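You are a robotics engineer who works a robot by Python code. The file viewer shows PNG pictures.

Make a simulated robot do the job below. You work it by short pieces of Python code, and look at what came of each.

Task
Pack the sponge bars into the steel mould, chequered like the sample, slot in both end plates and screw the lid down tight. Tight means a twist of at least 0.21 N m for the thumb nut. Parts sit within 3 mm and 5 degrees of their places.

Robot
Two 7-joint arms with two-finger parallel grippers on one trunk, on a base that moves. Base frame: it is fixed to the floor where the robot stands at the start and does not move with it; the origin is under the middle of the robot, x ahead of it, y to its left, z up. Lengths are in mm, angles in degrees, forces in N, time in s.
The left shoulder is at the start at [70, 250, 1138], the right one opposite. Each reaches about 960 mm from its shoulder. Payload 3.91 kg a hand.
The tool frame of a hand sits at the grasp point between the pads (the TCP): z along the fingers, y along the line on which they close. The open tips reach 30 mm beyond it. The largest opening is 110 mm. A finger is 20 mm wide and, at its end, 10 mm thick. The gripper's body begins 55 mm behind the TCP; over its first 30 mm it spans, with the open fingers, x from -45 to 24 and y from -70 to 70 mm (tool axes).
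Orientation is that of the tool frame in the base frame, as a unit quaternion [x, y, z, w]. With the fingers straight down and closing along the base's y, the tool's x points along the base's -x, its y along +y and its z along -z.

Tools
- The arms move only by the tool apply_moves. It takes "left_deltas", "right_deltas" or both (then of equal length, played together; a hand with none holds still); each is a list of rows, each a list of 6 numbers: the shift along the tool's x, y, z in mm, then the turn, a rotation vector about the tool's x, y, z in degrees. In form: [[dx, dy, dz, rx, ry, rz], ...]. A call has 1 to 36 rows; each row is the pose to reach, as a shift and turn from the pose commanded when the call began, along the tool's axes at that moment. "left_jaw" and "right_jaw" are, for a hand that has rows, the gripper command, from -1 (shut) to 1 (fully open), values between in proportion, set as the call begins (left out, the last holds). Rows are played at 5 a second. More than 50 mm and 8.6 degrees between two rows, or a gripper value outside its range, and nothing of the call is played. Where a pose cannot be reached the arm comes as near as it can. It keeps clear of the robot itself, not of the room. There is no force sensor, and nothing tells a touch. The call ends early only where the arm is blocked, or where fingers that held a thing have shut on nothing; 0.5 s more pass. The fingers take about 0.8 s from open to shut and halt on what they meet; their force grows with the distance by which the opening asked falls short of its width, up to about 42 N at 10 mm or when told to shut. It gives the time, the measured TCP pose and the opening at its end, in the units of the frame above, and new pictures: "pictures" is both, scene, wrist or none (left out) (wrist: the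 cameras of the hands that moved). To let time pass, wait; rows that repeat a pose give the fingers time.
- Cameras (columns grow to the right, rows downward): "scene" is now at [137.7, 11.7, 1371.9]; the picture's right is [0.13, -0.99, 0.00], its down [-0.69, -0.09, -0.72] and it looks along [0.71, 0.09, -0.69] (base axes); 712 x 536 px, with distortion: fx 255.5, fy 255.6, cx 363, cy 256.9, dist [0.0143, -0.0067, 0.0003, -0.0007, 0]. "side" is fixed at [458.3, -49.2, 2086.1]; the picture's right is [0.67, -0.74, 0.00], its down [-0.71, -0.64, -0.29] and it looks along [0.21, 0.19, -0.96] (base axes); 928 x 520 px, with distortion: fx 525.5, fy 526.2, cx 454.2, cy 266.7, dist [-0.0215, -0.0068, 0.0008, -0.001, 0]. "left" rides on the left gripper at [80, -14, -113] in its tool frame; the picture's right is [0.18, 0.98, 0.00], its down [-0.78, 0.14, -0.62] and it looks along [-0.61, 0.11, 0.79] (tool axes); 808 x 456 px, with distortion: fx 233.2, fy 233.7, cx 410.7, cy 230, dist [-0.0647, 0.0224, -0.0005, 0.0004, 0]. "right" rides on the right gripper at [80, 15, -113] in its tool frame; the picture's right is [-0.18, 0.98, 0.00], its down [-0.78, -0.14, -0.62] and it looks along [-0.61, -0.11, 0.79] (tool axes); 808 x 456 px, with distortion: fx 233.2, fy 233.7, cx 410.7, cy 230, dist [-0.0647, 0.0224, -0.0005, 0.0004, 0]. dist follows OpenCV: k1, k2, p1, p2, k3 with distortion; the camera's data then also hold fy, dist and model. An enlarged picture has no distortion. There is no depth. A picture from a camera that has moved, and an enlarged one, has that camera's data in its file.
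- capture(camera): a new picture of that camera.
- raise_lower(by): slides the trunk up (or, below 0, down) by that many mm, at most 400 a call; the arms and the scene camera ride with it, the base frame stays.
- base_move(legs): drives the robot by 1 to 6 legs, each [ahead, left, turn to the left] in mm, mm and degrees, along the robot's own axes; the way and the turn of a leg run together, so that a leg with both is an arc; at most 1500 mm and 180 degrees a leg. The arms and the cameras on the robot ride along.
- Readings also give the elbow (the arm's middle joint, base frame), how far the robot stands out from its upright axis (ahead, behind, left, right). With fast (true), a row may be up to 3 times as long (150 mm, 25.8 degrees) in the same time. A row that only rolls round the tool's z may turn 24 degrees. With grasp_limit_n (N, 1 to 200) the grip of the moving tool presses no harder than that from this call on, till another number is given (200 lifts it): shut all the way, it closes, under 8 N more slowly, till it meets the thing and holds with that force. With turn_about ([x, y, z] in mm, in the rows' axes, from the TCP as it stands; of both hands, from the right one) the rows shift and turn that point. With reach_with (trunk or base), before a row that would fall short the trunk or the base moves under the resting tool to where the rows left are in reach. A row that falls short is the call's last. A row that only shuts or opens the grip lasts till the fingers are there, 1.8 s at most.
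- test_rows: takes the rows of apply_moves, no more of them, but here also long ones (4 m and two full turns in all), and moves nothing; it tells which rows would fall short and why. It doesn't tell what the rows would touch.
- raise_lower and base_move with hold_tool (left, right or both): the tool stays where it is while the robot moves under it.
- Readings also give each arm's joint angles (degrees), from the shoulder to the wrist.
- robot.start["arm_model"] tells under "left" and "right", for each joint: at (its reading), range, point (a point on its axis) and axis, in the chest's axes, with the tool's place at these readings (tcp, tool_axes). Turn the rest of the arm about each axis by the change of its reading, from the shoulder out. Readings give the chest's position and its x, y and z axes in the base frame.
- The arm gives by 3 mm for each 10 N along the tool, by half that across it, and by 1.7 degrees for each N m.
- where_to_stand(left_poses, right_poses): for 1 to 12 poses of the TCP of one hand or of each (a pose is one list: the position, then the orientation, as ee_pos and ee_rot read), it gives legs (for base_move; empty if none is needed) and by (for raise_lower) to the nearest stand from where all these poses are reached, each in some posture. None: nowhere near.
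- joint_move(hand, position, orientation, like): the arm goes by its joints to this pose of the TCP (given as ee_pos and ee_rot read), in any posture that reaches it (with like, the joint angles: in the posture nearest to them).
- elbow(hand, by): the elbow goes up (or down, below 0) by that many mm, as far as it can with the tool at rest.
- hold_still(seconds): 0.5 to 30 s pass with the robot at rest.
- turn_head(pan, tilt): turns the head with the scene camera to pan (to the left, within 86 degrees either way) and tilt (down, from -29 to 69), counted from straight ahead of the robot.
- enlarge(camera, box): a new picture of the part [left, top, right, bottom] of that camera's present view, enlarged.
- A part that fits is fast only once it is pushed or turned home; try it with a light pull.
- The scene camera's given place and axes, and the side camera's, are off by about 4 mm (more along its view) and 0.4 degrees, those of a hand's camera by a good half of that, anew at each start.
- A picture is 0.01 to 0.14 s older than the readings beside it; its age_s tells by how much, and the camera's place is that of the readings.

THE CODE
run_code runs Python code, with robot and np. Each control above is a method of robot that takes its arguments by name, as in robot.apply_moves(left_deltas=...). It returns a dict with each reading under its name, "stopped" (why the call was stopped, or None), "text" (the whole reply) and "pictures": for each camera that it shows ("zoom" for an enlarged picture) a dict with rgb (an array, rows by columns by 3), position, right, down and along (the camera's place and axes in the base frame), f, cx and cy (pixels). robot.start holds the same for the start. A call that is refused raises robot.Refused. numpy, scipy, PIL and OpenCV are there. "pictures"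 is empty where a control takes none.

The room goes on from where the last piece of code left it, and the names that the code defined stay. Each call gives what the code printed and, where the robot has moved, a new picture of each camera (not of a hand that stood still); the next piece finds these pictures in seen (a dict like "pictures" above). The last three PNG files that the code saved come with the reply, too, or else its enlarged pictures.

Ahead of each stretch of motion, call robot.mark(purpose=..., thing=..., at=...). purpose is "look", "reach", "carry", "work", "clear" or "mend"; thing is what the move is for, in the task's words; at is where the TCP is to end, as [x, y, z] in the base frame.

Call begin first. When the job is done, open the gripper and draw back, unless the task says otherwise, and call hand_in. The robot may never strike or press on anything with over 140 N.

Request:
begin()

```text
The code runs in /workdir/runs/start0.
time: 0.0
left_ee_pos: [563.5, 357.1, 1145.1]
left_ee_rot: [-0.001, 1.0, -0.001, -0.001]
left_grip_width: 110.1
left_joint angles: [97.8, 56.4, -70.2, 97.6, 98.3, -115.2, 43.9]
left_elbow: [305.5, 574.3, 1176.0]
right_ee_pos: [405.1, -123.2, 1150.5]
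right_ee_rot: [0.0, 1.0, 0.0, -0.001]
right_grip_width: 110.1
right_joint angles: [95.1, 33.6, -59.5, 122.1, -67.2, 115.1, -85.2]
right_elbow: [411.4, -455.2, 1180.0]
trunk travel left (down, up): [-573.0, 367.0]
robot x, y, heading: [1.1, 0.2, 0.2]
stands out: [620.0, 290.0, 654.0, 537.0]
chest position: [5.0, 1.4, 1138.0]
chest axes: [[1.0, 0.0, -0.0037], [0.0, 1.0, -0.0007], [0.0037, 0.0007, 1.0]]
head pan, tilt: [7.3, 43.7]
at 0 s; pictures: scene, right, left, side
```

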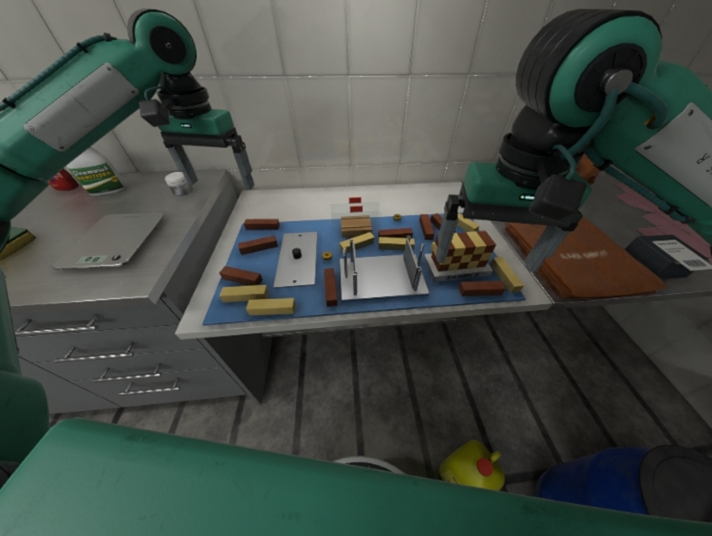

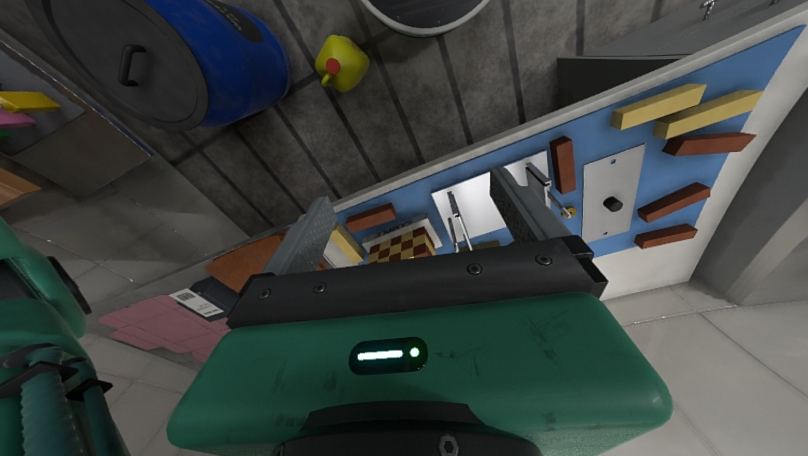

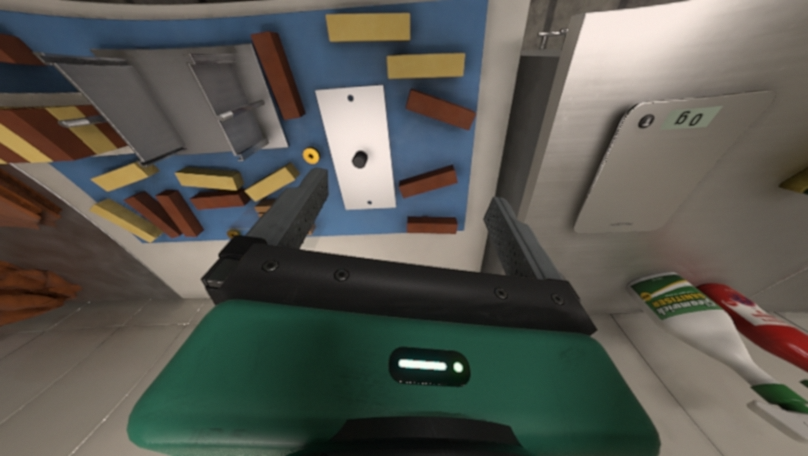

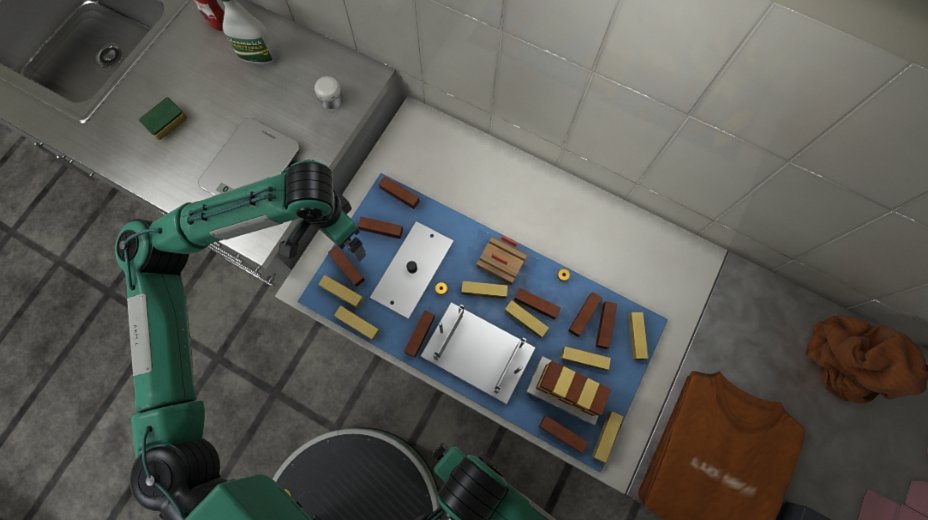

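```python
import json
print(robot.start.keys())
print(robot.start["text"])
for k,v in robot.start["pictures"].items():
    print(k,{a:(b if a!='rgb' else b.shape) for a,b in v.items()})
print(robot.start["arm_model"])
from PIL import Image
def zoom(cam,box,name):
    r=robot.enlarge(camera=cam,box=box)
    p=r["pictures"]["zoom"]
    Image.fromarray(p["rgb"]).save(name)
    return p
z1=zoom("side",[290,150,690,490],"z1.png")
z2=zoom("scene",[320,190,530,320],"z2.png")
z3=zoom("scene",[190,190,400,330],"z3.png")
print({a:(b if a!='rgb' else b.shape) for a,b in z1.items()})
```

```text
dict_keys(['stopped', 'text', 'time', 'left_ee_pos', 'left_ee_rot', 'left_grip_width', 'left_joint angles', 'left_elbow', 'right_ee_pos', 'right_ee_rot', 'right_grip_width', 'right_joint angles', 'right_elbow', 'trunk travel left (down, up)', 'robot x, y, heading', 'stands out', 'chest position', 'chest axes', 'head pan, tilt', 'pictures', 'arm_model'])
time: 0.0
left_ee_pos: [563.5, 357.1, 1145.1]
left_ee_rot: [-0.001, 1.0, -0.001, -0.001]
left_grip_width: 110.1
left_joint angles: [97.8, 56.4, -70.2, 97.6, 98.3, -115.2, 43.9]
left_elbow: [305.5, 574.3, 1176.0]
right_ee_pos: [405.1, -123.2, 1150.5]
right_ee_rot: [0.0, 1.0, 0.0, -0.001]
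right_grip_width: 110.1
right_joint angles: [95.1, 33.6, -59.5, 122.1, -67.2, 115.1, -85.2]
right_elbow: [411.4, -455.2, 1180.0]
trunk travel left (down, up): [-573.0, 367.0]
robot x, y, heading: [1.1, 0.2, 0.2]
stands out: [620.0, 290.0, 654.0, 537.0]
chest position: [5.0, 1.4, 1138.0]
chest axes: [[1.0, 0.0, -0.0037], [0.0, 1.0, -0.0007], [0.0037, 0.0007, 1.0]]
head pan, tilt: [7.3, 43.7]
scene {'position': array([ 137.7,   11.7, 1371.9]), 'right': array([ 1.278e-01, -9.918e-01,  3.000e-04]), 'down': array([-0.6883, -0.0889, -0.7199]), 'along': array([ 0.7141,  0.0919, -0.694 ]), 'f': 255.5, 'cx': 363.0, 'cy': 256.9, 'fy': 255.6, 'dist': array([ 0.0143, -0.0067,  0.0003, -0.0007,  0.    ]), 'model': 'radial', 'age_s': 0.041, 'rgb': (536, 712, 3)}
right {'position': array([ 324. , -109.7, 1263.7]), 'right': array([ 0.1778,  0.9841, -0.0014]), 'down': array([ 0.7751, -0.1392,  0.6164]), 'along': array([ 0.6063, -0.1107, -0.7874]), 'f': 233.2, 'cx': 410.7, 'cy': 230.0, 'fy': 233.7, 'dist': array([-0.0647,  0.0224, -0.0005,  0.0004,  0.    ]), 'model': 'radial', 'age_s': 0.029, 'rgb': (456, 808, 3)}
left {'position': array([ 482.6,  340.9, 1258.2]), 'right': array([-1.773e-01,  9.842e-01,  2.000e-04]), 'down': array([0.7766, 0.1398, 0.6143]), 'along': array([ 0.6046,  0.1091, -0.7891]), 'f': 233.2, 'cx': 410.7, 'cy': 230.0, 'fy': 233.7, 'dist': array([-0.0647,  0.0224, -0.0005,  0.0004,  0.    ]), 'model': 'radial', 'age_s': 0.046, 'rgb': (456, 808, 3)}
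side {'position': array([ 458.3,  -49.2, 2086.1]), 'right': array([ 0.6699, -0.7425,  0.    ]), 'down': array([-0.7113, -0.6418, -0.2866]), 'along': array([ 0.2128,  0.192 , -0.9581]), 'f': 525.5, 'cx': 454.2, 'cy': 266.7, 'fy': 526.2, 'dist': array([-0.0215, -0.0068,  0.0008, -0.001 ,  0.    ]), 'model': 'radial', 'age_s': 0.025, 'rgb': (520, 928, 3)}
{'left': {'at': [97.76, 56.37, -70.16, 97.63, 98.33, -115.24, 43.88], 'range': [[-66.0, 170.0], [-23.0, 147.0], [-147.0, 147.0], [2.0, 144.0], [-164.0, 164.0], [-115.0, 115.0], [-172.0, 172.0]], 'point': [[65.7, 173.6, 0.7], [65.7, 249.2, 0.8], [131.6, 349.1, 10.1], [299.7, 571.8, 40.6], [389.4, 512.6, 94.3], [552.8, 354.8, 202.5], [553.1, 354.9, 147.5]], 'axis': [[0.0, -1.0, -0.0007], [-0.1387, -0.0007, 0.9903], [-0.5485, -0.8326, -0.0774], [0.4103, -0.1873, -0.8925], [-0.6493, 0.6272, -0.4302], [-0.693, -0.7209, -0.005], [-0.0064, -0.0008, 1.0]], 'slides': [False, False, False, False, False, False, False], 'tcp': [554.0, 355.0, 12.5], 'tool_axes': [[-1.0, -0.0001, -0.0064], [-0.0001, 1.0, 0.0008], [0.0064, 0.0008, -1.0]]}, 'right': {'at': [95.07, 33.56, -59.53, 122.14, -67.2, 115.11, -85.17], 'range': [[-66.0, 170.0], [-23.0, 147.0], [-147.0, 147.0], [2.0, 144.0], [-164.0, 164.0], [-115.0, 115.0], [-172.0, 172.0]], 'point': [[65.7, -175.2, 0.5], [65.7, -250.8, 0.4], [165.3, -317.2, 9.6], [406.2, -457.6, 41.9], [415.4, -352.5, 99.3], [395.5, -125.6, 206.1], [395.8, -125.6, 151.1]], 'axis': [[0.0, -1.0, -0.0007], [0.0921, 0.0007, -0.9957], [0.8298, -0.5528, 0.0764], [-0.3585, -0.4232, 0.8321], [-0.0793, 0.902, 0.4245], [-0.9964, -0.0846, -0.0065], [0.0065, 0.0007, -1.0]], 'slides': [False, False, False, False, False, False, False], 'tcp': [396.7, -125.5, 16.1], 'tool_axes': [[-1.0, -0.0004, -0.0065], [-0.0004, 1.0, 0.0007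], [0.0065, 0.0007, -1.0]]}}
{'position': array([ 458.3,  -49.2, 2086.1]), 'right': array([ 0.6699, -0.7425,  0.    ]), 'down': array([-0.7113, -0.6418, -0.2866]), 'along': array([ 0.2128,  0.192 , -0.9581]), 'f': 795.4, 'cx': 408.4, 'cy': 177.7, 'age_s': 0.025, 'rgb': (518, 928, 3)}
at 0 s; pictures: z1.png, z2.png, z3.png
```

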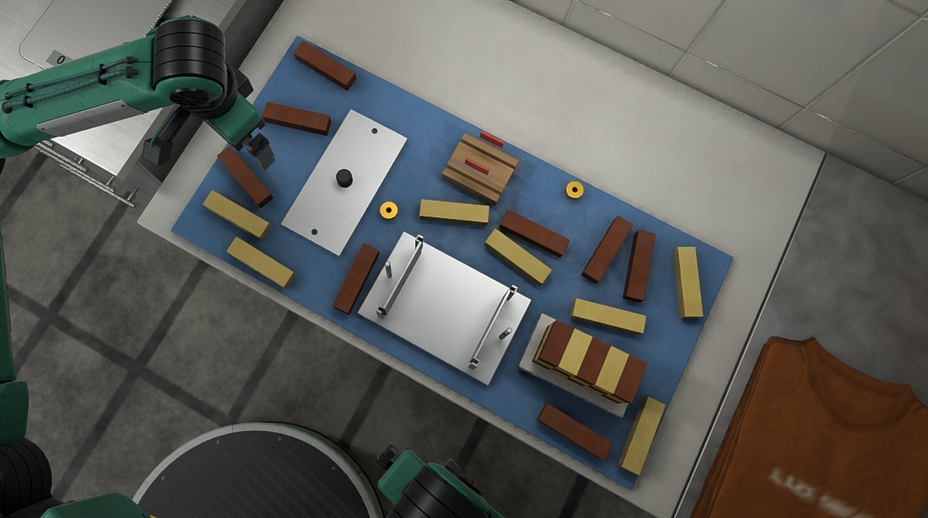

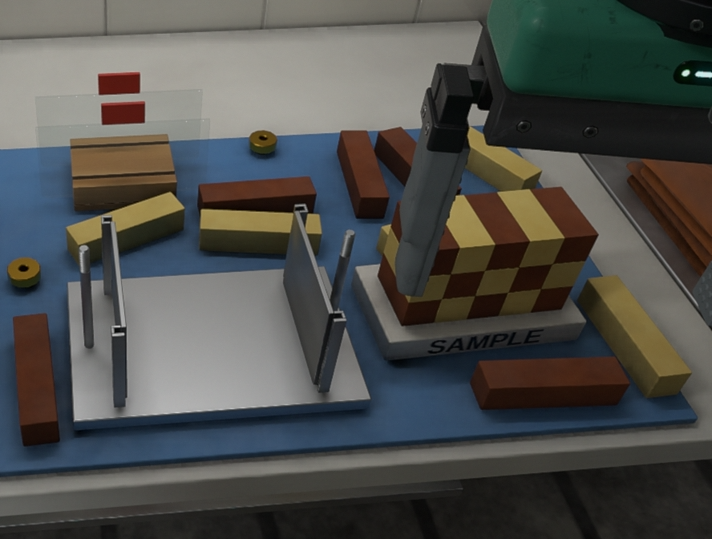

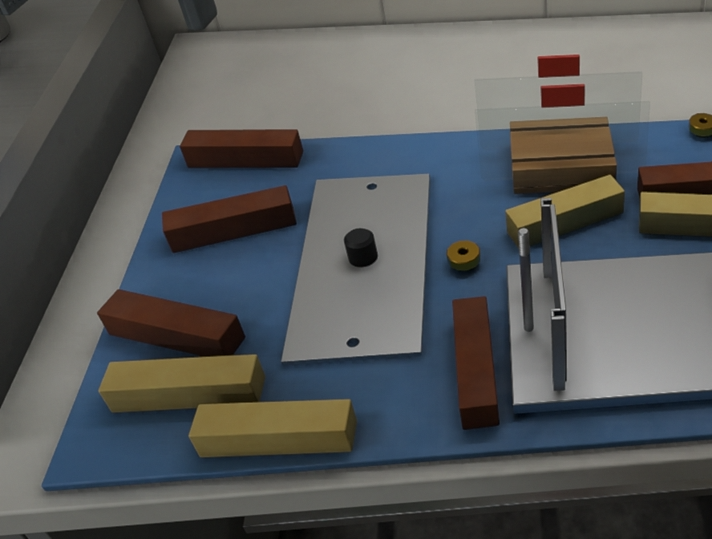

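```python
z4=zoom("scene",[330,225,440,305],"z1.png")
z5=zoom("side",[400,295,560,410],"z2.png")
z6=zoom("scene",[315,185,415,260],"z3.png")
for z in (z4,z5,z6): print({a:(b if a!='rgb' else b.shape) for a,b in z.items()})
```

```text
{'position': array([ 137.7,   11.7, 1371.9]), 'right': array([ 1.278e-01, -9.918e-01,  3.000e-04]), 'down': array([-0.6883, -0.0889, -0.7199]), 'along': array([ 0.7141,  0.0919, -0.694 ]), 'f': 1654.2, 'cx': 213.5, 'cy': 216.9, 'age_s': 0.041, 'rgb': (539, 712, 3)}
{'position': array([ 458.3,  -49.2, 2086.1]), 'right': array([ 0.6699, -0.7425,  0.    ]), 'down': array([-0.7113, -0.6418, -0.2866]), 'along': array([ 0.2128,  0.192 , -0.9581]), 'f': 2364.6, 'cx': 347.2, 'cy': -127.3, 'age_s': 0.025, 'rgb': (518, 928, 3)}
{'position': array([ 137.7,   11.7, 1371.9]), 'right': array([ 1.278e-01, -9.918e-01,  3.000e-04]), 'down': array([-0.6883, -0.0889, -0.7199]), 'along': array([ 0.7141,  0.0919, -0.694 ]), 'f': 1819.1, 'cx': 341.6, 'cy': 513.9, 'age_s': 0.041, 'rgb': (539, 712, 3)}
at 0 s; pictures: z1.png, z2.png, z3.png
```

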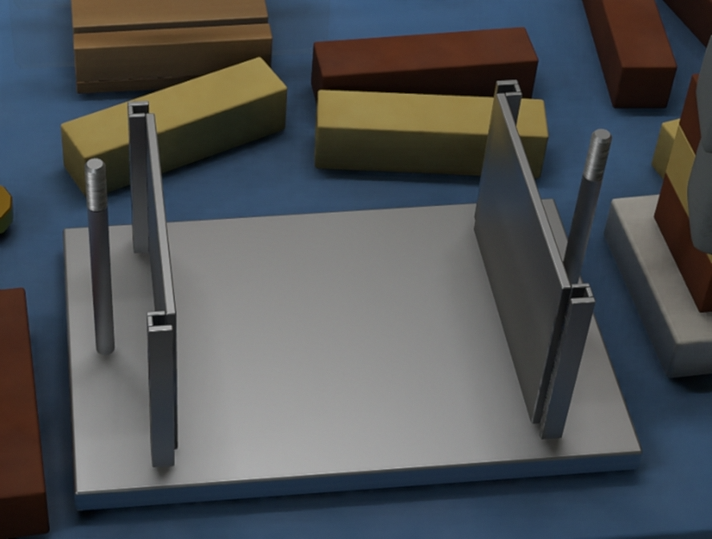

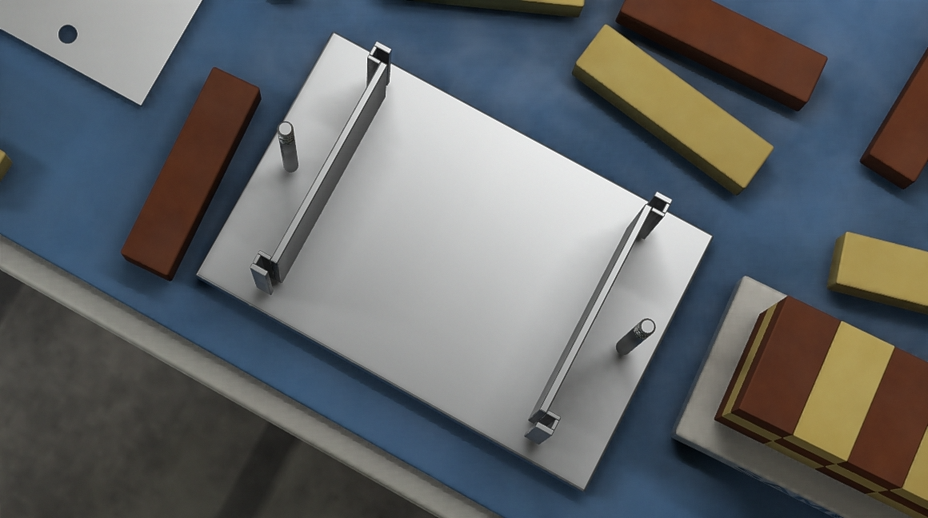

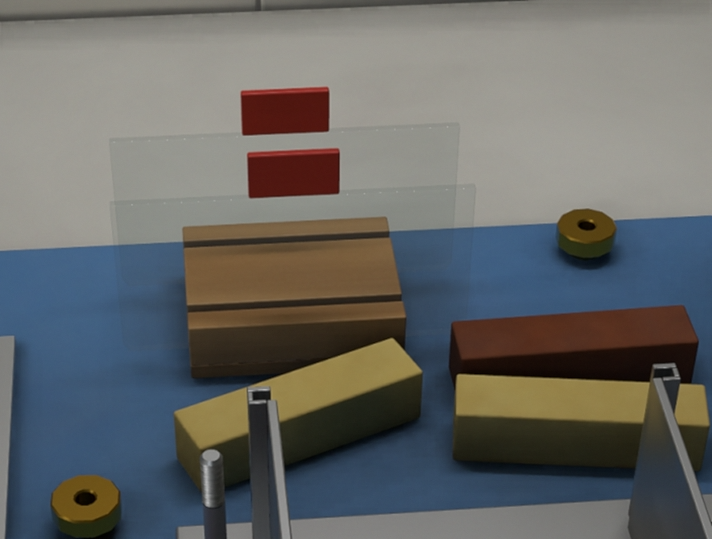

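```python
import cv2
from scipy.spatial.transform import Rotation as Rot
np.set_printoptions(precision=2,suppress=True,linewidth=150)
def Kof(p):
    return np.array([[p['f'],0,p['cx']],[0,p.get('fy',p['f']),p['cy']],[0,0,1.]])
def Rof(p):
    R=np.array([p['right'],p['down'],p['along']],float)
    u,s,vt=np.linalg.svd(R); return u@vt
def ray(p,uv):
    d=p.get('dist',None)
    if d is not None:
        x=cv2.undistortPointsIter(np.array([[uv]],float),Kof(p),np.array(d,float),None,None,(cv2.TERM_CRITERIA_COUNT|cv2.TERM_CRITERIA_EPS,100,1e-9))[0,0]
    else:
        x=np.array([(uv[0]-p['cx'])/p['f'],(uv[1]-p['cy'])/p.get('fy',p['f'])])
    v=Rof(p).T@np.array([x[0],x[1],1.]); return np.array(p['position'],float),v/np.linalg.norm(v)
def proj(p,P):
    P=np.atleast_2d(np.array(P,float)); c=(P-np.array(p['position']))@Rof(p).T
    d=p.get('dist',None)
    o,_=cv2.projectPoints(c,np.zeros(3),np.zeros(3),Kof(p),np.array(d,float) if d is not None else np.zeros(5))
    return o[:,0,:]
def onz(p,uv,z):
    o,v=ray(p,uv); return o+v*(z-o[2])/v[2]
def tri(*obs):
    A=np.zeros((3,3));b=np.zeros(3);rs=[]
    for p,uv in obs:
        o,v=ray(p,uv);M=np.eye(3)-np.outer(v,v);A+=M;b+=M@o;rs.append((o,M))
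    P=np.linalg.solve(A,b)
    return P,[round(float(np.linalg.norm(M@(P-o))),1) for o,M in rs]
pairs={'BL':((64,229),(334,33)),'BR':((552,200),(712,236)),'FR':((640,451),(584,489)),'FL':((76,493),(196,275)),
'studL':((95,163),(286,129)),'studR':((602,133),(648,326)),
'chFL':((160,320),(263,266)),'chBL':((139,107),(381,51)),'chBR':((508,87),(660,203)),'chFR':((582,292),(547,423))}
for k,(a,b) in pairs.items(): print(k,*tri((z4,a),(z5,b)))
```

```text
BL [662.18 146.04 846.03] [1.6, 1.6]
BR [715.51 -74.51 840.84] [1.0, 1.0]
FR [ 572.74 -107.85  838.59] [1.3, 1.3]
FL [518.46 113.1  845.19] [1.7, 1.7]
studL [593.99 114.51 951.18] [1.2, 1.2]
studR [640.07 -77.12 947.81] [0.7, 0.7]
chFL [539.64  81.3  926.59] [1.7, 1.7]
chBL [658.07 109.14 925.91] [0.8, 0.8]
chBR [693.71 -43.68 923.68] [0.7, 0.7]
chFR [576.25 -71.21 923.74] [0.8, 0.8]
at 0 s; pictures: none, as the robot has not moved
```

```python
z7=zoom("side",[290,240,450,350],"z1.png")
z8=zoom("scene",[200,245,310,328],"z2.png")
z9=zoom("left",[300,0,500,135],"z3.png")
for z in (z7,z8,z9): print({a:(b if a!='rgb' else b.shape) for a,b in z.items()})
```

```text
{'position': array([ 458.3,  -49.2, 2086.1]), 'right': array([ 0.67, -0.74,  0.  ]), 'down': array([-0.71, -0.64, -0.29]), 'along': array([ 0.21,  0.19, -0.96]), 'f': 2475.4, 'cx': 861.1, 'cy': 125.7, 'age_s': 0.025, 'rgb': (518, 928, 3)}
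{'position': array([ 137.7,   11.7, 1371.9]), 'right': array([ 0.13, -0.99,  0.  ]), 'down': array([-0.69, -0.09, -0.72]), 'along': array([ 0.71,  0.09, -0.69]), 'f': 1663.0, 'cx': 1055.4, 'cy': 77.0, 'age_s': 0.041, 'rgb': (539, 712, 3)}
{'position': array([ 482.6,  340.9, 1258.2]), 'right': array([-0.18,  0.98,  0.  ]), 'down': array([0.78, 0.14, 0.61]), 'along': array([ 0.6 ,  0.11, -0.79]), 'f': 734.3, 'cx': 439.9, 'cy': 756.8, 'age_s': 0.046, 'rgb': (455, 808, 3)}
at 0 s; pictures: z1.png, z2.png, z3.png
```

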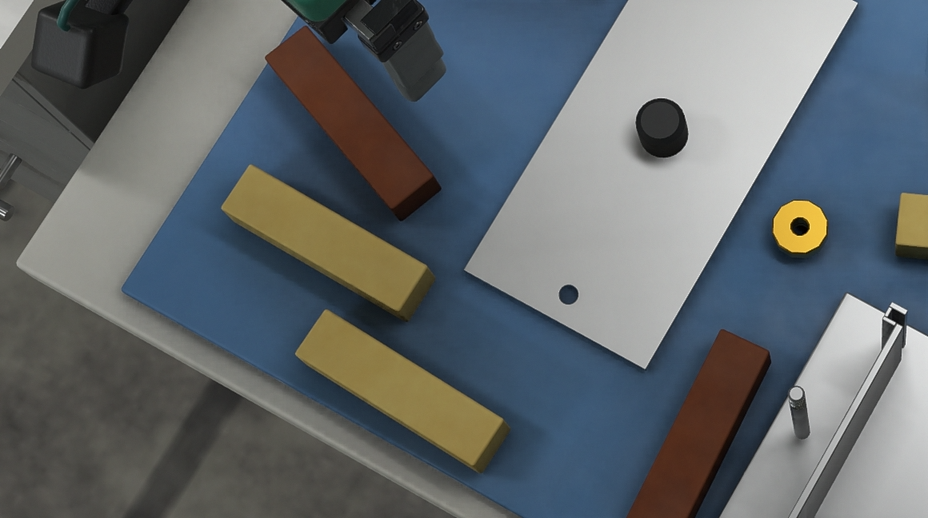

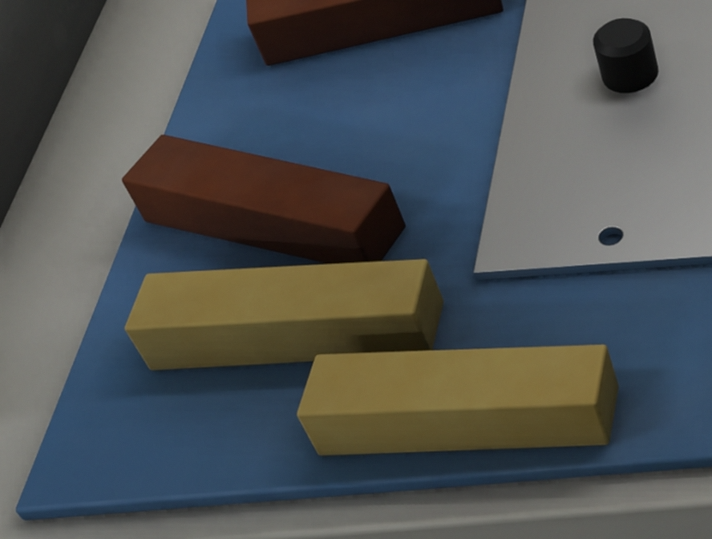

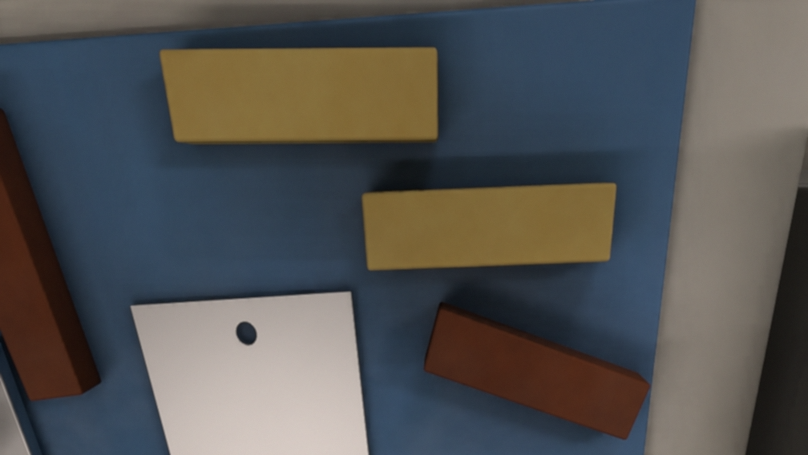

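```python
T={'y1 FL':((295,353),(297,414),(437,47)),'y1 BL':((325,309),(316,355),(437,139)),'y1 BR':((503,418),(607,345),(175,140)),'y1 FR':((473,463),(597,406),(161,50)),
'y2 FL':((221,208),(125,327),(616,183)),'y2 BL':((251,164),(147,274),(610,261)),'y2 BR':((427,266),(427,259),(368,269)),'y2 FR':((399,310),(413,313),(362,194)),
'lid FL':((464,269),(475,273),(351,292)),'lid FR':((645,368),None,(131,306)),'lid hole':((568.5,294.5),(610.5,236),(246.5,333)),
'mat FL':((122,290),(17,513),None)}
P={}
for k,(a,b,c) in T.items():
    obs=[(p,uv) for p,uv in ((z7,a),(z8,b),(z9,c)) if uv is not None]
    P[k],e=tri(*obs); print(k,P[k],e)
n=np.linalg.norm
print(n(P['y1 FL']-P['y1 FR']),n(P['y1 BL']-P['y1 BR']),n(P['y1 FL']-P['y1 BL']),n(P['y1 FR']-P['y1 BR']))
print(n(P['y2 FL']-P['y2 FR']),n(P['y2 BL']-P['y2 BR']),n(P['y2 FL']-P['y2 BL']),n(P['y2 FR']-P['y2 BR']))
print(n(P['lid FL']-P['lid FR']))
za=zoom("side",[510,340,660,470],"z1.png")
zb=zoom("scene",[420,215,530,305],"z2.png")
zc=zoom("right",[330,130,610,280],"z3.png")
```

```text
y1 FL [446.98 329.01 866.2 ] [5.0, 1.6, 6.5]
y1 BL [473.27 334.12 865.18] [4.6, 1.6, 6.0]
y1 BR [493.3  228.5  862.41] [4.7, 1.7, 6.2]
y1 FR [466.9  223.92 861.76] [5.0, 1.5, 6.4]
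y2 FL [474.23 409.61 869.14] [4.8, 1.6, 6.4]
y2 BL [500.77 416.2  866.71] [4.9, 1.7, 6.5]
y2 BR [523.34 311.81 863.67] [4.6, 2.1, 6.3]
y2 FR [497.26 306.22 864.11] [5.1, 1.7, 6.4]
lid FL [536.35 303.25 840.23] [4.5, 2.4, 6.6]
lid FR [561.79 197.4  828.22] [4.6, 4.6]
lid hole [562.98 254.06 839.47] [4.5, 2.5, 6.3]
mat FL [413.31 426.7  836.97] [1.7, 1.7]
107.05524052295614 107.53269417744794 26.802729717490486 26.80277704482656
106.039209595132 106.84525123236948 27.449266589536627 26.67663647137655
109.51714606957893
at 0 s; pictures: z1.png, z2.png, z3.png
```

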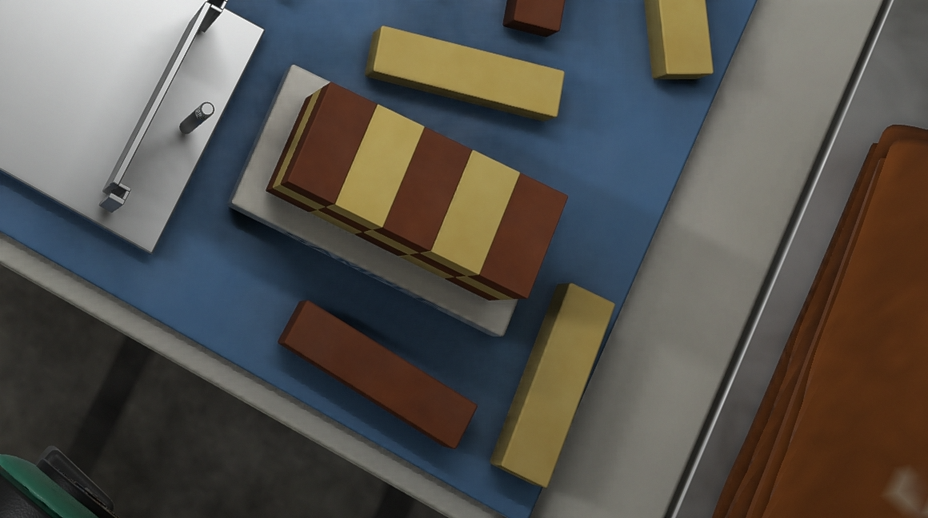

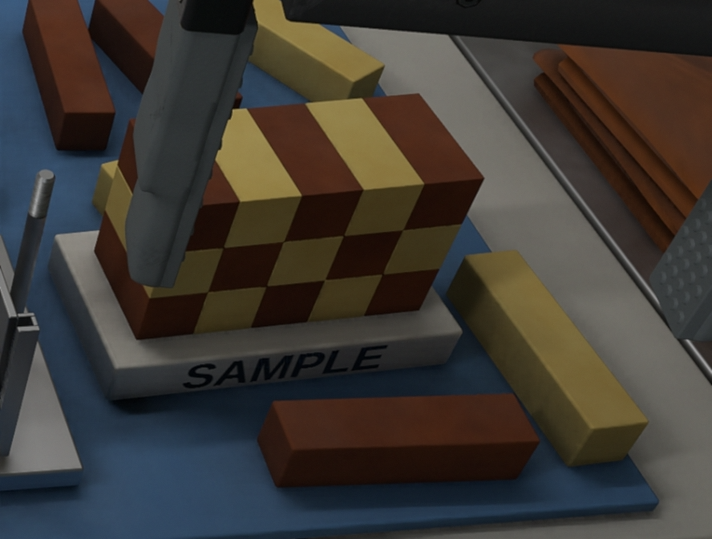

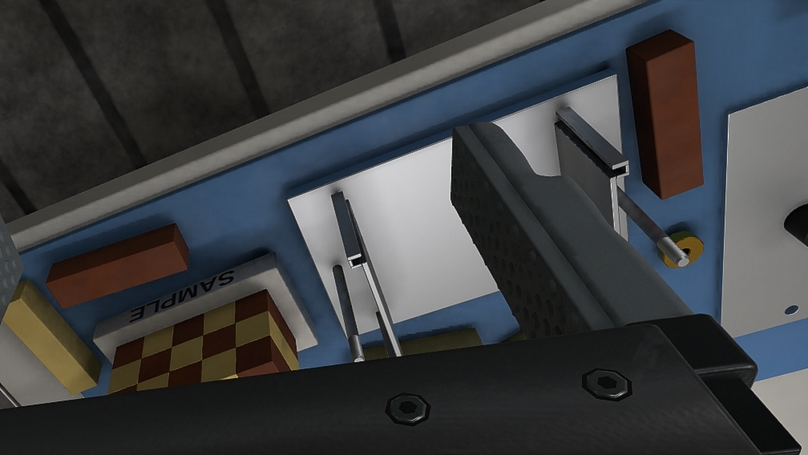

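```python
g1=zoom("scene",[410,140,620,290],"z1.png")
g2=zoom("scene",[120,80,280,200],"z2.png")
g3=zoom("side",[250,150,400,280],"z3.png")
```

```text
at 0 s; pictures: z1.png, z2.png, z3.png
```

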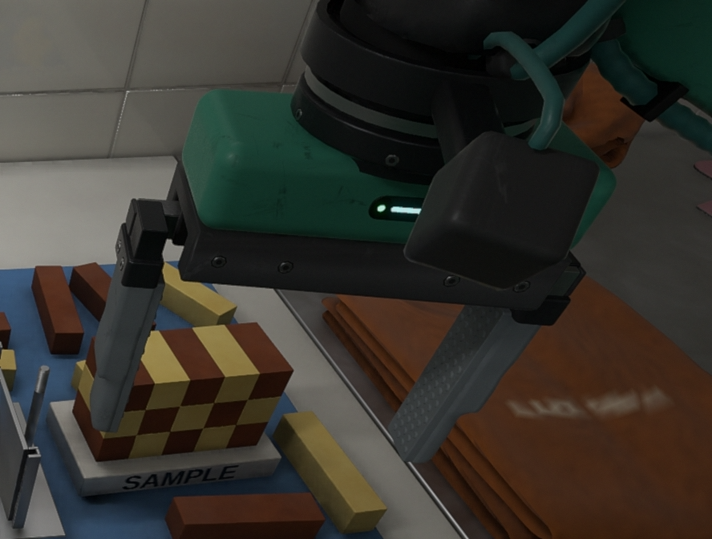

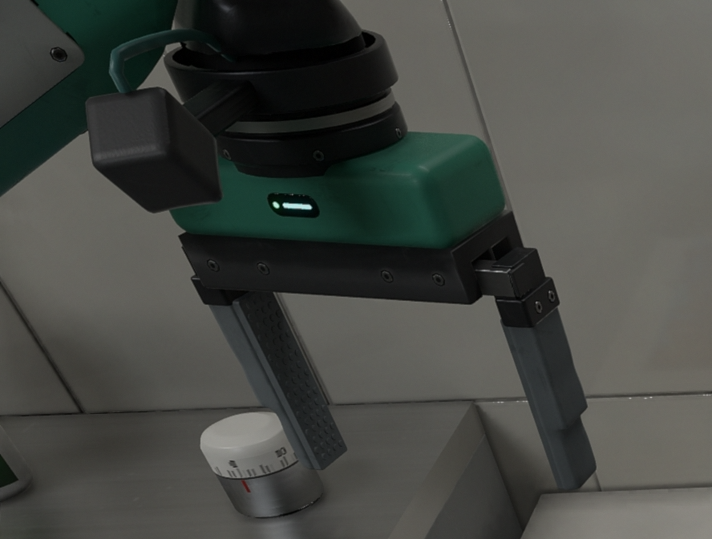

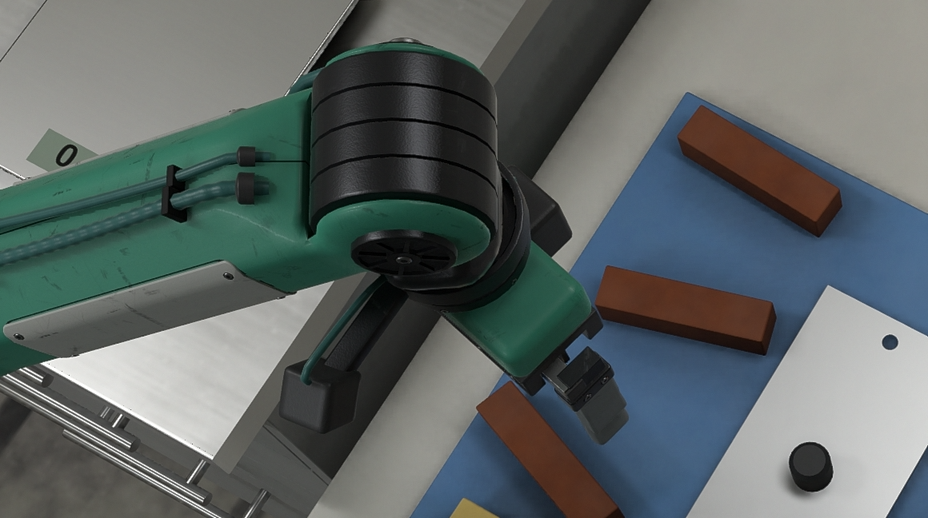

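```python
l1=zoom("left",[30,20,310,180],"z1.png")
l2=zoom("left",[260,100,540,260],"z2.png")
r1=zoom("right",[500,70,808,260],"z3.png")
```

```text
at 0 s; pictures: z1.png, z2.png, z3.png
```

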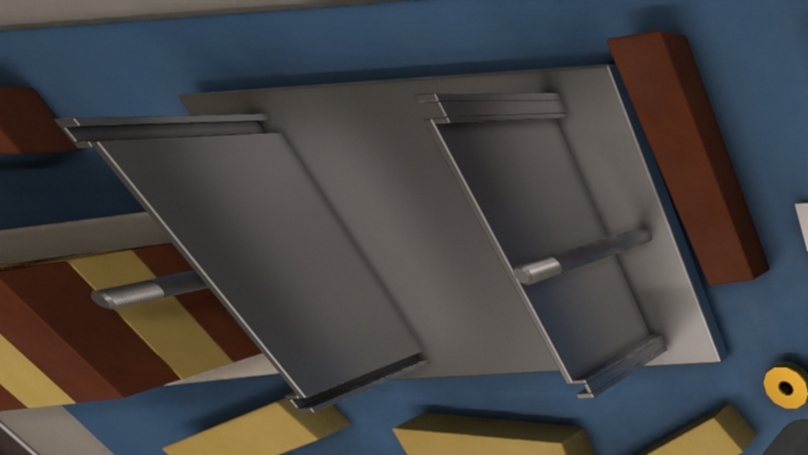

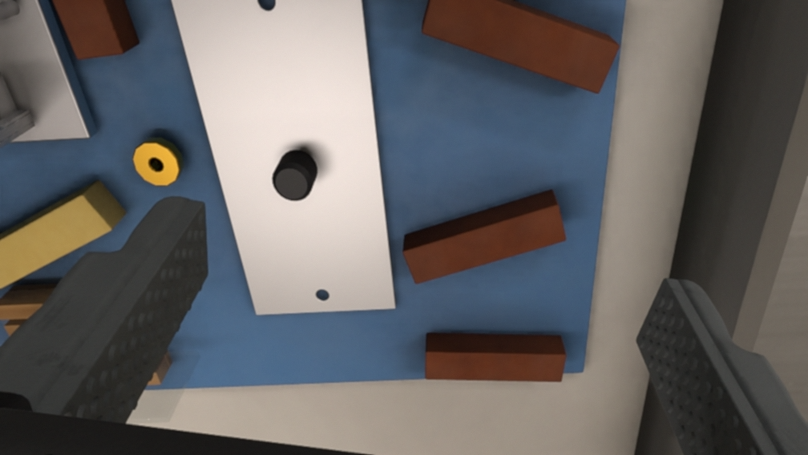

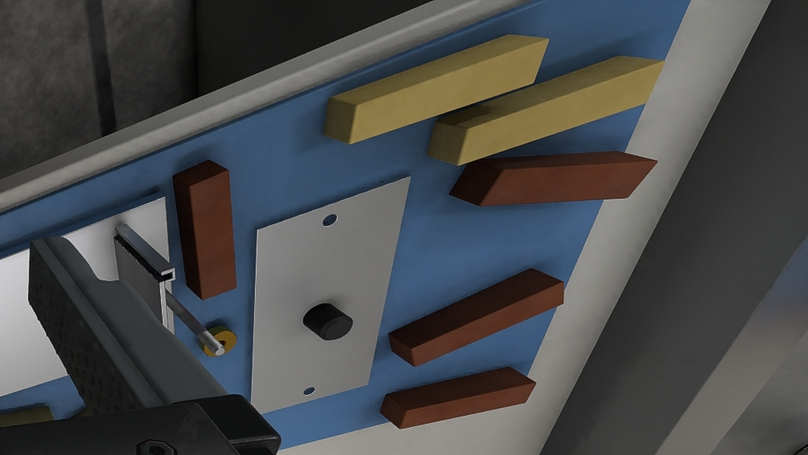

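```python
s1=zoom("side",[360,215,540,320],"z1.png")
s2=zoom("side",[500,260,680,375],"z2.png")
s3=zoom("scene",[235,212,345,295],"z3.png")
```

```text
at 0 s; pictures: z1.png, z2.png, z3.png
```

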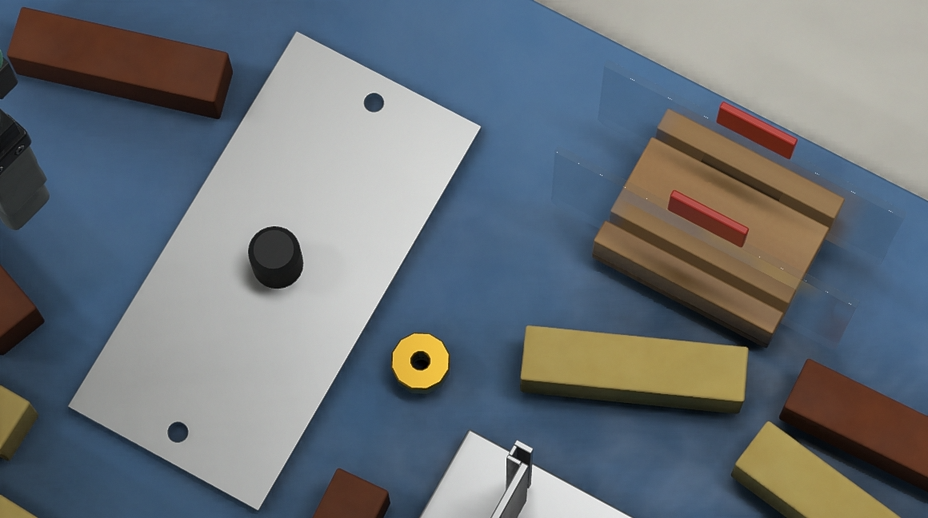

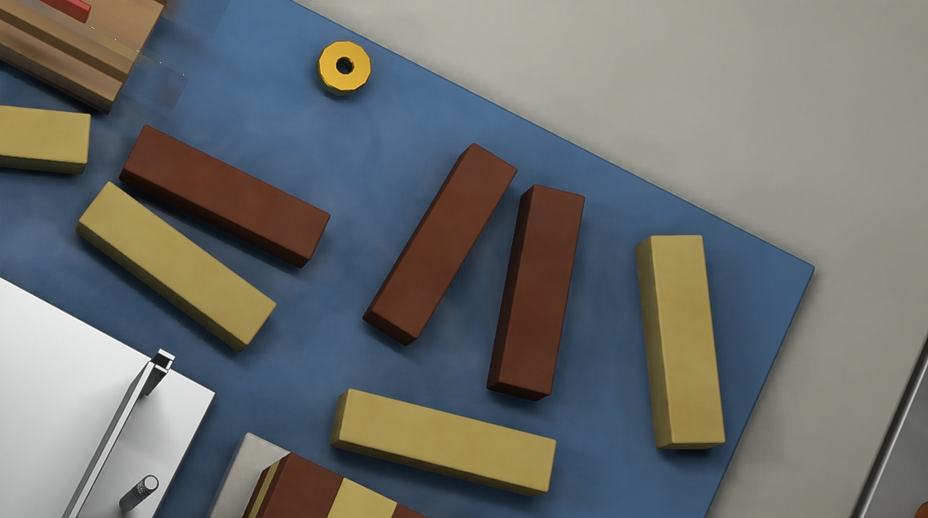

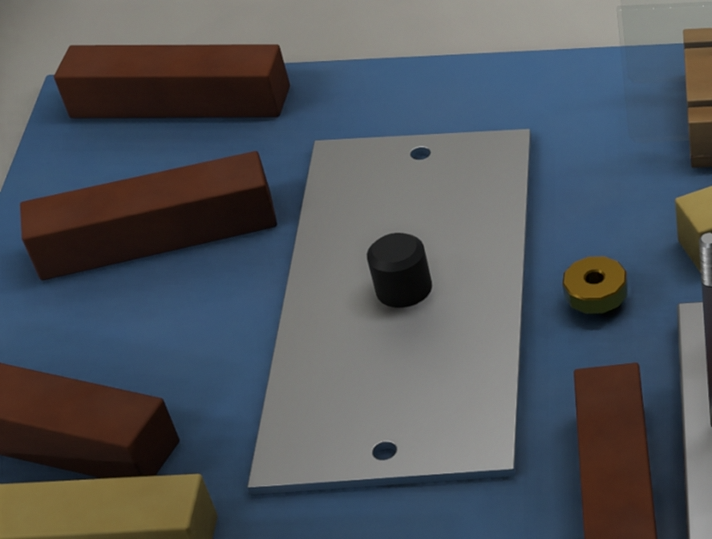

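```python
from scipy.optimize import least_squares
S0=robot.start
def Tof(r,h):
    return np.array(r[h+'_ee_pos'],float),Rot.from_quat(r[h+'_ee_rot']).as_matrix()
for p_,c_ in ((z1,'side'),(z2,'scene'),(z3,'scene'),(z4,'scene'),(z5,'side'),(z6,'scene'),(z7,'side'),(z8,'scene'),(z9,'left'),(za,'side'),(zb,'scene'),(zc,'right'),(g1,'scene'),(g2,'scene'),(g3,'side'),(l1,'left'),(l2,'left'),(r1,'right'),(s1,'side'),(s2,'side'),(s3,'scene')): p_['cam']=c_
CAMS=['side','scene','left','right']
def corr(p,c):
    R=Rof(p); q=dict(p)
    q['position']=np.array(p['position'],float)+R.T@np.array(c[:3])
    R2=Rot.from_rotvec(np.radians(c[3:6])).as_matrix()@R
    q['right'],q['down'],q['along']=R2; return q
def rz(a):
    a=np.radians(a);return np.array([[np.cos(a),-np.sin(a),0],[np.sin(a),np.cos(a),0],[0,0,1]])
par={'mx':617,'my':19,'myaw':13.2,'zf':843,'bu':73.5,'bv':113.5,'sv':98.5,'sh':106,'cu':60.5,'cv':78.4,'wh':82,
'lx':655,'ly':275,'lyaw':13,'lz':838,'lu':112,'lv':55,'kz':862,'n1x':690,'n1y':180,'nz':850,'n2x':880,'n2y':-40,
'y1x':470,'y1y':279,'y1a':101,'y2x':499,'y2y':361,'y2a':102,'bz':863,'bl':54,'bw':13.5,'fw':10.,'fz':30.}
for c in CAMS:
    for i in range(6): par[f'{c}{i}']=0.
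def M(q,u,v,h): return np.array([q['mx'],q['my'],q['zf']])+rz(q['myaw'])@np.array([u,v,h])
def Ld(q,u,v,z): return np.array([q['lx'],q['ly'],0])+rz(q['lyaw'])@np.array([u,v,z])
def Br(q,k,a,b): return np.array([q[k+'x'],q[k+'y'],q['bz']])+rz(q[k+'a'])@np.array([a*q['bl'],b*q['bw'],0])
def Fg(q,h,sx,sy,r=S0):
    t,R=Tof(r,h); return t+R@np.array([sx*q['fw'],sy*r[h+'_grip_width']/2,q['fz']])
OBS=[]
def ob(fn,*l):
    for p,uv in l: OBS.append((fn,p,np.array(uv,float)))
ob(lambda q:M(q,q['bu'],q['bv'],0),(z4,(64,229)),(z5,(334,33)),(l1,(720,361)),(l2,(88,137)),(s1,(469,431)),(s3,(679,304)))
ob(lambda q:M(q,q['bu'],-q['bv'],0),(z4,(552,200)),(z5,(712,236)),(s2,(215,393)))
ob(lambda q:M(q,-q['bu'],-q['bv'],0),(z4,(640,451)),(z5,(584,489)),(l1,(179,96)),(zc,(288,200)))
ob(lambda q:M(q,-q['bu'],q['bv'],0),(z4,(76,493)),(z5,(196,275)),(l1,(609,66)),(zc,(616,74)),(r1,(164,197)))
ob(lambda q:M(q,0,q['sv'],q['sh']),(z4,(95,163)),(z5,(286,129)),(zc,(684,262)),(r1,(220,352)))
ob(lambda q:M(q,0,-q['sv'],q['sh']),(z4,(602,133)),(z5,(648,326)),(l1,(101,298)))
ob(lambda q:Ld(q,-q['lu'],q['lv'],q['lz']),(z7,(464,269)),(z8,(475,273)),(z9,(351,292)),(r1,(409,177)),(s1,(68,406)),(s3,(249,488)))
ob(lambda q:Ld(q,-q['lu'],-q['lv'],q['lz']),(z7,(645,368)),(z9,(131,306)),(r1,(257,230)),(s1,(259,509)),(s3,(514,470)),(zc,(729,114)))
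ob(lambda q:Ld(q,q['lu'],q['lv'],q['lz']),(s1,(296,32)),(s3,(315,141)),(l2,(395,308)),(r1,(367,385)))
ob(lambda q:Ld(q,q['lu'],-q['lv'],q['lz']),(s1,(481,126)),(s3,(529,129)),(l2,(256,314)))
ob(lambda q:Ld(q,-q['sv'],0,q['lz']),(z7,(568.5,294.5)),(z8,(610.5,236)),(z9,(246.5,333)),(r1,(330,220)),(s1,(178,432)),(s3,(384.5,450.5)))
ob(lambda q:Ld(q,q['sv'],0,q['lz']),(s1,(374,102)),(s3,(420.5,153)),(l2,(322.5,295)),(r1,(309,391)))
ob(lambda q:Ld(q,0,0,q['kz']),(s1,(274,247)),(s3,(396,250)),(l2,(292,183)))
ob(lambda q:np.array([q['n1x'],q['n1y'],q['nz']]),(s1,(420.5,360.5)),(s3,(594.5,277)),(l2,(156,164)),(z7,(800,226)),(z6,(85,497)),(l1,(785.5,388)))
ob(lambda q:np.array([q['n2x'],q['n2y'],q['nz']]),(s2,(345,65.5)),(z6,(586.5,225)))
for k,(a,b) in {'FL':(1,1),'BL':(1,-1),'BR':(-1,-1),'FR':(-1,1)}.items():
    for y in ('y1','y2'):
        t=T[y+' '+k]; ob(lambda q,y=y,a=a,b=b:Br(q,y,a,b),(z7,t[0]),(z8,t[1]),(z9,t[2]))
ob(lambda q:Fg(q,'left',1,-1),(l2,(205,203))); ob(lambda q:Fg(q,'left',-1,-1),(l2,(207,275)))
ob(lambda q:Fg(q,'left',1,1),(l2,(666,279)),(g2,(320,470))); ob(lambda q:Fg(q,'left',-1,1),(l2,(637,341)),(g2,(346,449)))
ob(lambda q:Fg(q,'right',1,-1),(g1,(408,462))); ob(lambda q:Fg(q,'right',-1,-1),(g1,(391,433)))
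ob(lambda q:Fg(q,'right',1,1),(zc,(454,128))); ob(lambda q:Fg(q,'right',-1,1),(zc,(451,200)))
def cc(q,c): return np.array([q[f'{c}{i}'] for i in range(6)])
SIG={'side':[2.5,2.5,5,.25,.25,.25],'scene':[2.5,2.5,5,.25,.25,.25],'left':[1.5,1.5,2.5,.15,.15,.15],'right':[1.5,1.5,2.5,.15,.15,.15]}
keys=list(par)
def res(x,show=False):
    q=dict(zip(keys,x));r=[];cache={}
    for fn,p,uv in OBS:
        if id(p) not in cache: cache[id(p)]=corr(p,cc(q,p['cam']))
        e=proj(cache[id(p)],fn(q))[0]-uv
        if show and n(e)>2: print(p['cam'],uv,e)
        r+=list(e/1.2)
    for c in CAMS: r+=list(cc(q,c)/SIG[c])
    r+=[(q['fw']-10)/1,(q['fz']-30)/.5]
    return np.array(r)
sol=least_squares(res,[par[k] for k in keys],loss='soft_l1')
Q=dict(zip(keys,sol.x));res(sol.x,True)
sd=np.sqrt(np.diag(np.linalg.inv(sol.jac.T@sol.jac)))
print({k:(round(v,2),round(s,2)) for (k,v),s in zip(Q.items(),sd)}.__repr__().replace('np.float64',''))
print(sol.cost,len(sol.fun))
```

```text
side [274. 247.] [-0.12  2.76]
scene [125. 327.] [0.12 2.09]
scene [597. 406.] [-1.31 -2.4 ]
scene [408. 462.] [-1.59  1.34]
scene [391. 433.] [ 0.31 -3.57]
Traceback (most recent call last):
  File "code9", line 64, in <module>
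    sd=np.sqrt(np.diag(np.linalg.inv(sol.jac.T@sol.jac)))
                       ~~~~~~~~~~~~~^^^^^^^^^^^^^^^^^^^
numpy.linalg.LinAlgError: Singular matrix
at 0 s; pictures: none, as the robot has not moved
```

```python
sd=np.sqrt(np.diag(np.linalg.pinv(sol.jac.T@sol.jac)))
def pq(Q,sd=None):
    print(', '.join(f"{k}={v:.2f}"+(f"±{sd[i]:.2f}" if sd is not None else '') for i,(k,v) in enumerate(Q.items())))
pq(Q,sd)
print(sol.cost,len(sol.fun))
c1=zoom("side",[405,335,465,375],"z1.png")
c2=zoom("side",[470,365,530,405],"z2.png")
c3=zoom("scene",[395,255,435,298],"z3.png")
for p_,c_ in ((c1,'side'),(c2,'side'),(c3,'scene')): p_['cam']=c_; print(p_['f'])
```

```text
code10:1: RuntimeWarning: invalid value encountered in sqrt
  sd=np.sqrt(np.diag(np.linalg.pinv(sol.jac.T@sol.jac)))
mx=612.57±0.86, my=21.74±0.40, myaw=13.31±0.11, zf=840.51±1.20, bu=73.69±0.21, bv=113.61±0.26, sv=98.62±0.27, sh=106.92±0.59, cu=64.65±0.00, cv=78.87±nan, wh=86.28±0.00, lx=658.56±0.89, ly=280.02±0.48, lyaw=13.39±0.11, lz=831.94±1.17, lu=113.36±0.30, lv=54.37±0.18, kz=856.67±1.29, n1x=667.79±0.92, n1y=190.60±0.48, nz=843.12±1.29, n2x=895.03±1.51, n2y=-10.51±0.83, y1x=469.23±0.61, y1y=282.35±0.45, y1a=100.64±0.19, y2x=498.22±0.64, y2y=365.84±0.53, y2a=102.11±0.20, bz=855.07±1.05, bl=54.35±0.15, bw=13.51±0.12, fw=9.47±0.14, fz=29.91±0.49, side0=-1.42±2.48, side1=-0.04±2.07, side2=0.13±1.73, side3=0.06±0.10, side4=0.21±0.11, side5=-0.02±0.09, scene0=-2.30±1.27, scene1=-0.79±1.05, scene2=-2.09±0.68, scene3=0.48±0.10, scene4=-0.02±0.11, scene5=0.57±0.07, left0=1.40±0.36, left1=-0.45±0.48, left2=6.58±0.56, left3=0.19±0.13, left4=0.06±0.10, left5=0.19±0.08, right0=1.66±0.47, right1=0.65±0.54, right2=2.89±1.61, right3=0.00±0.11, right4=-0.23±0.10, right5=-0.22±0.12
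36.30806743920383 224
6804.6
6790.0
3204.0
at 0 s; pictures: z1.png, z2.png, z3.png
```

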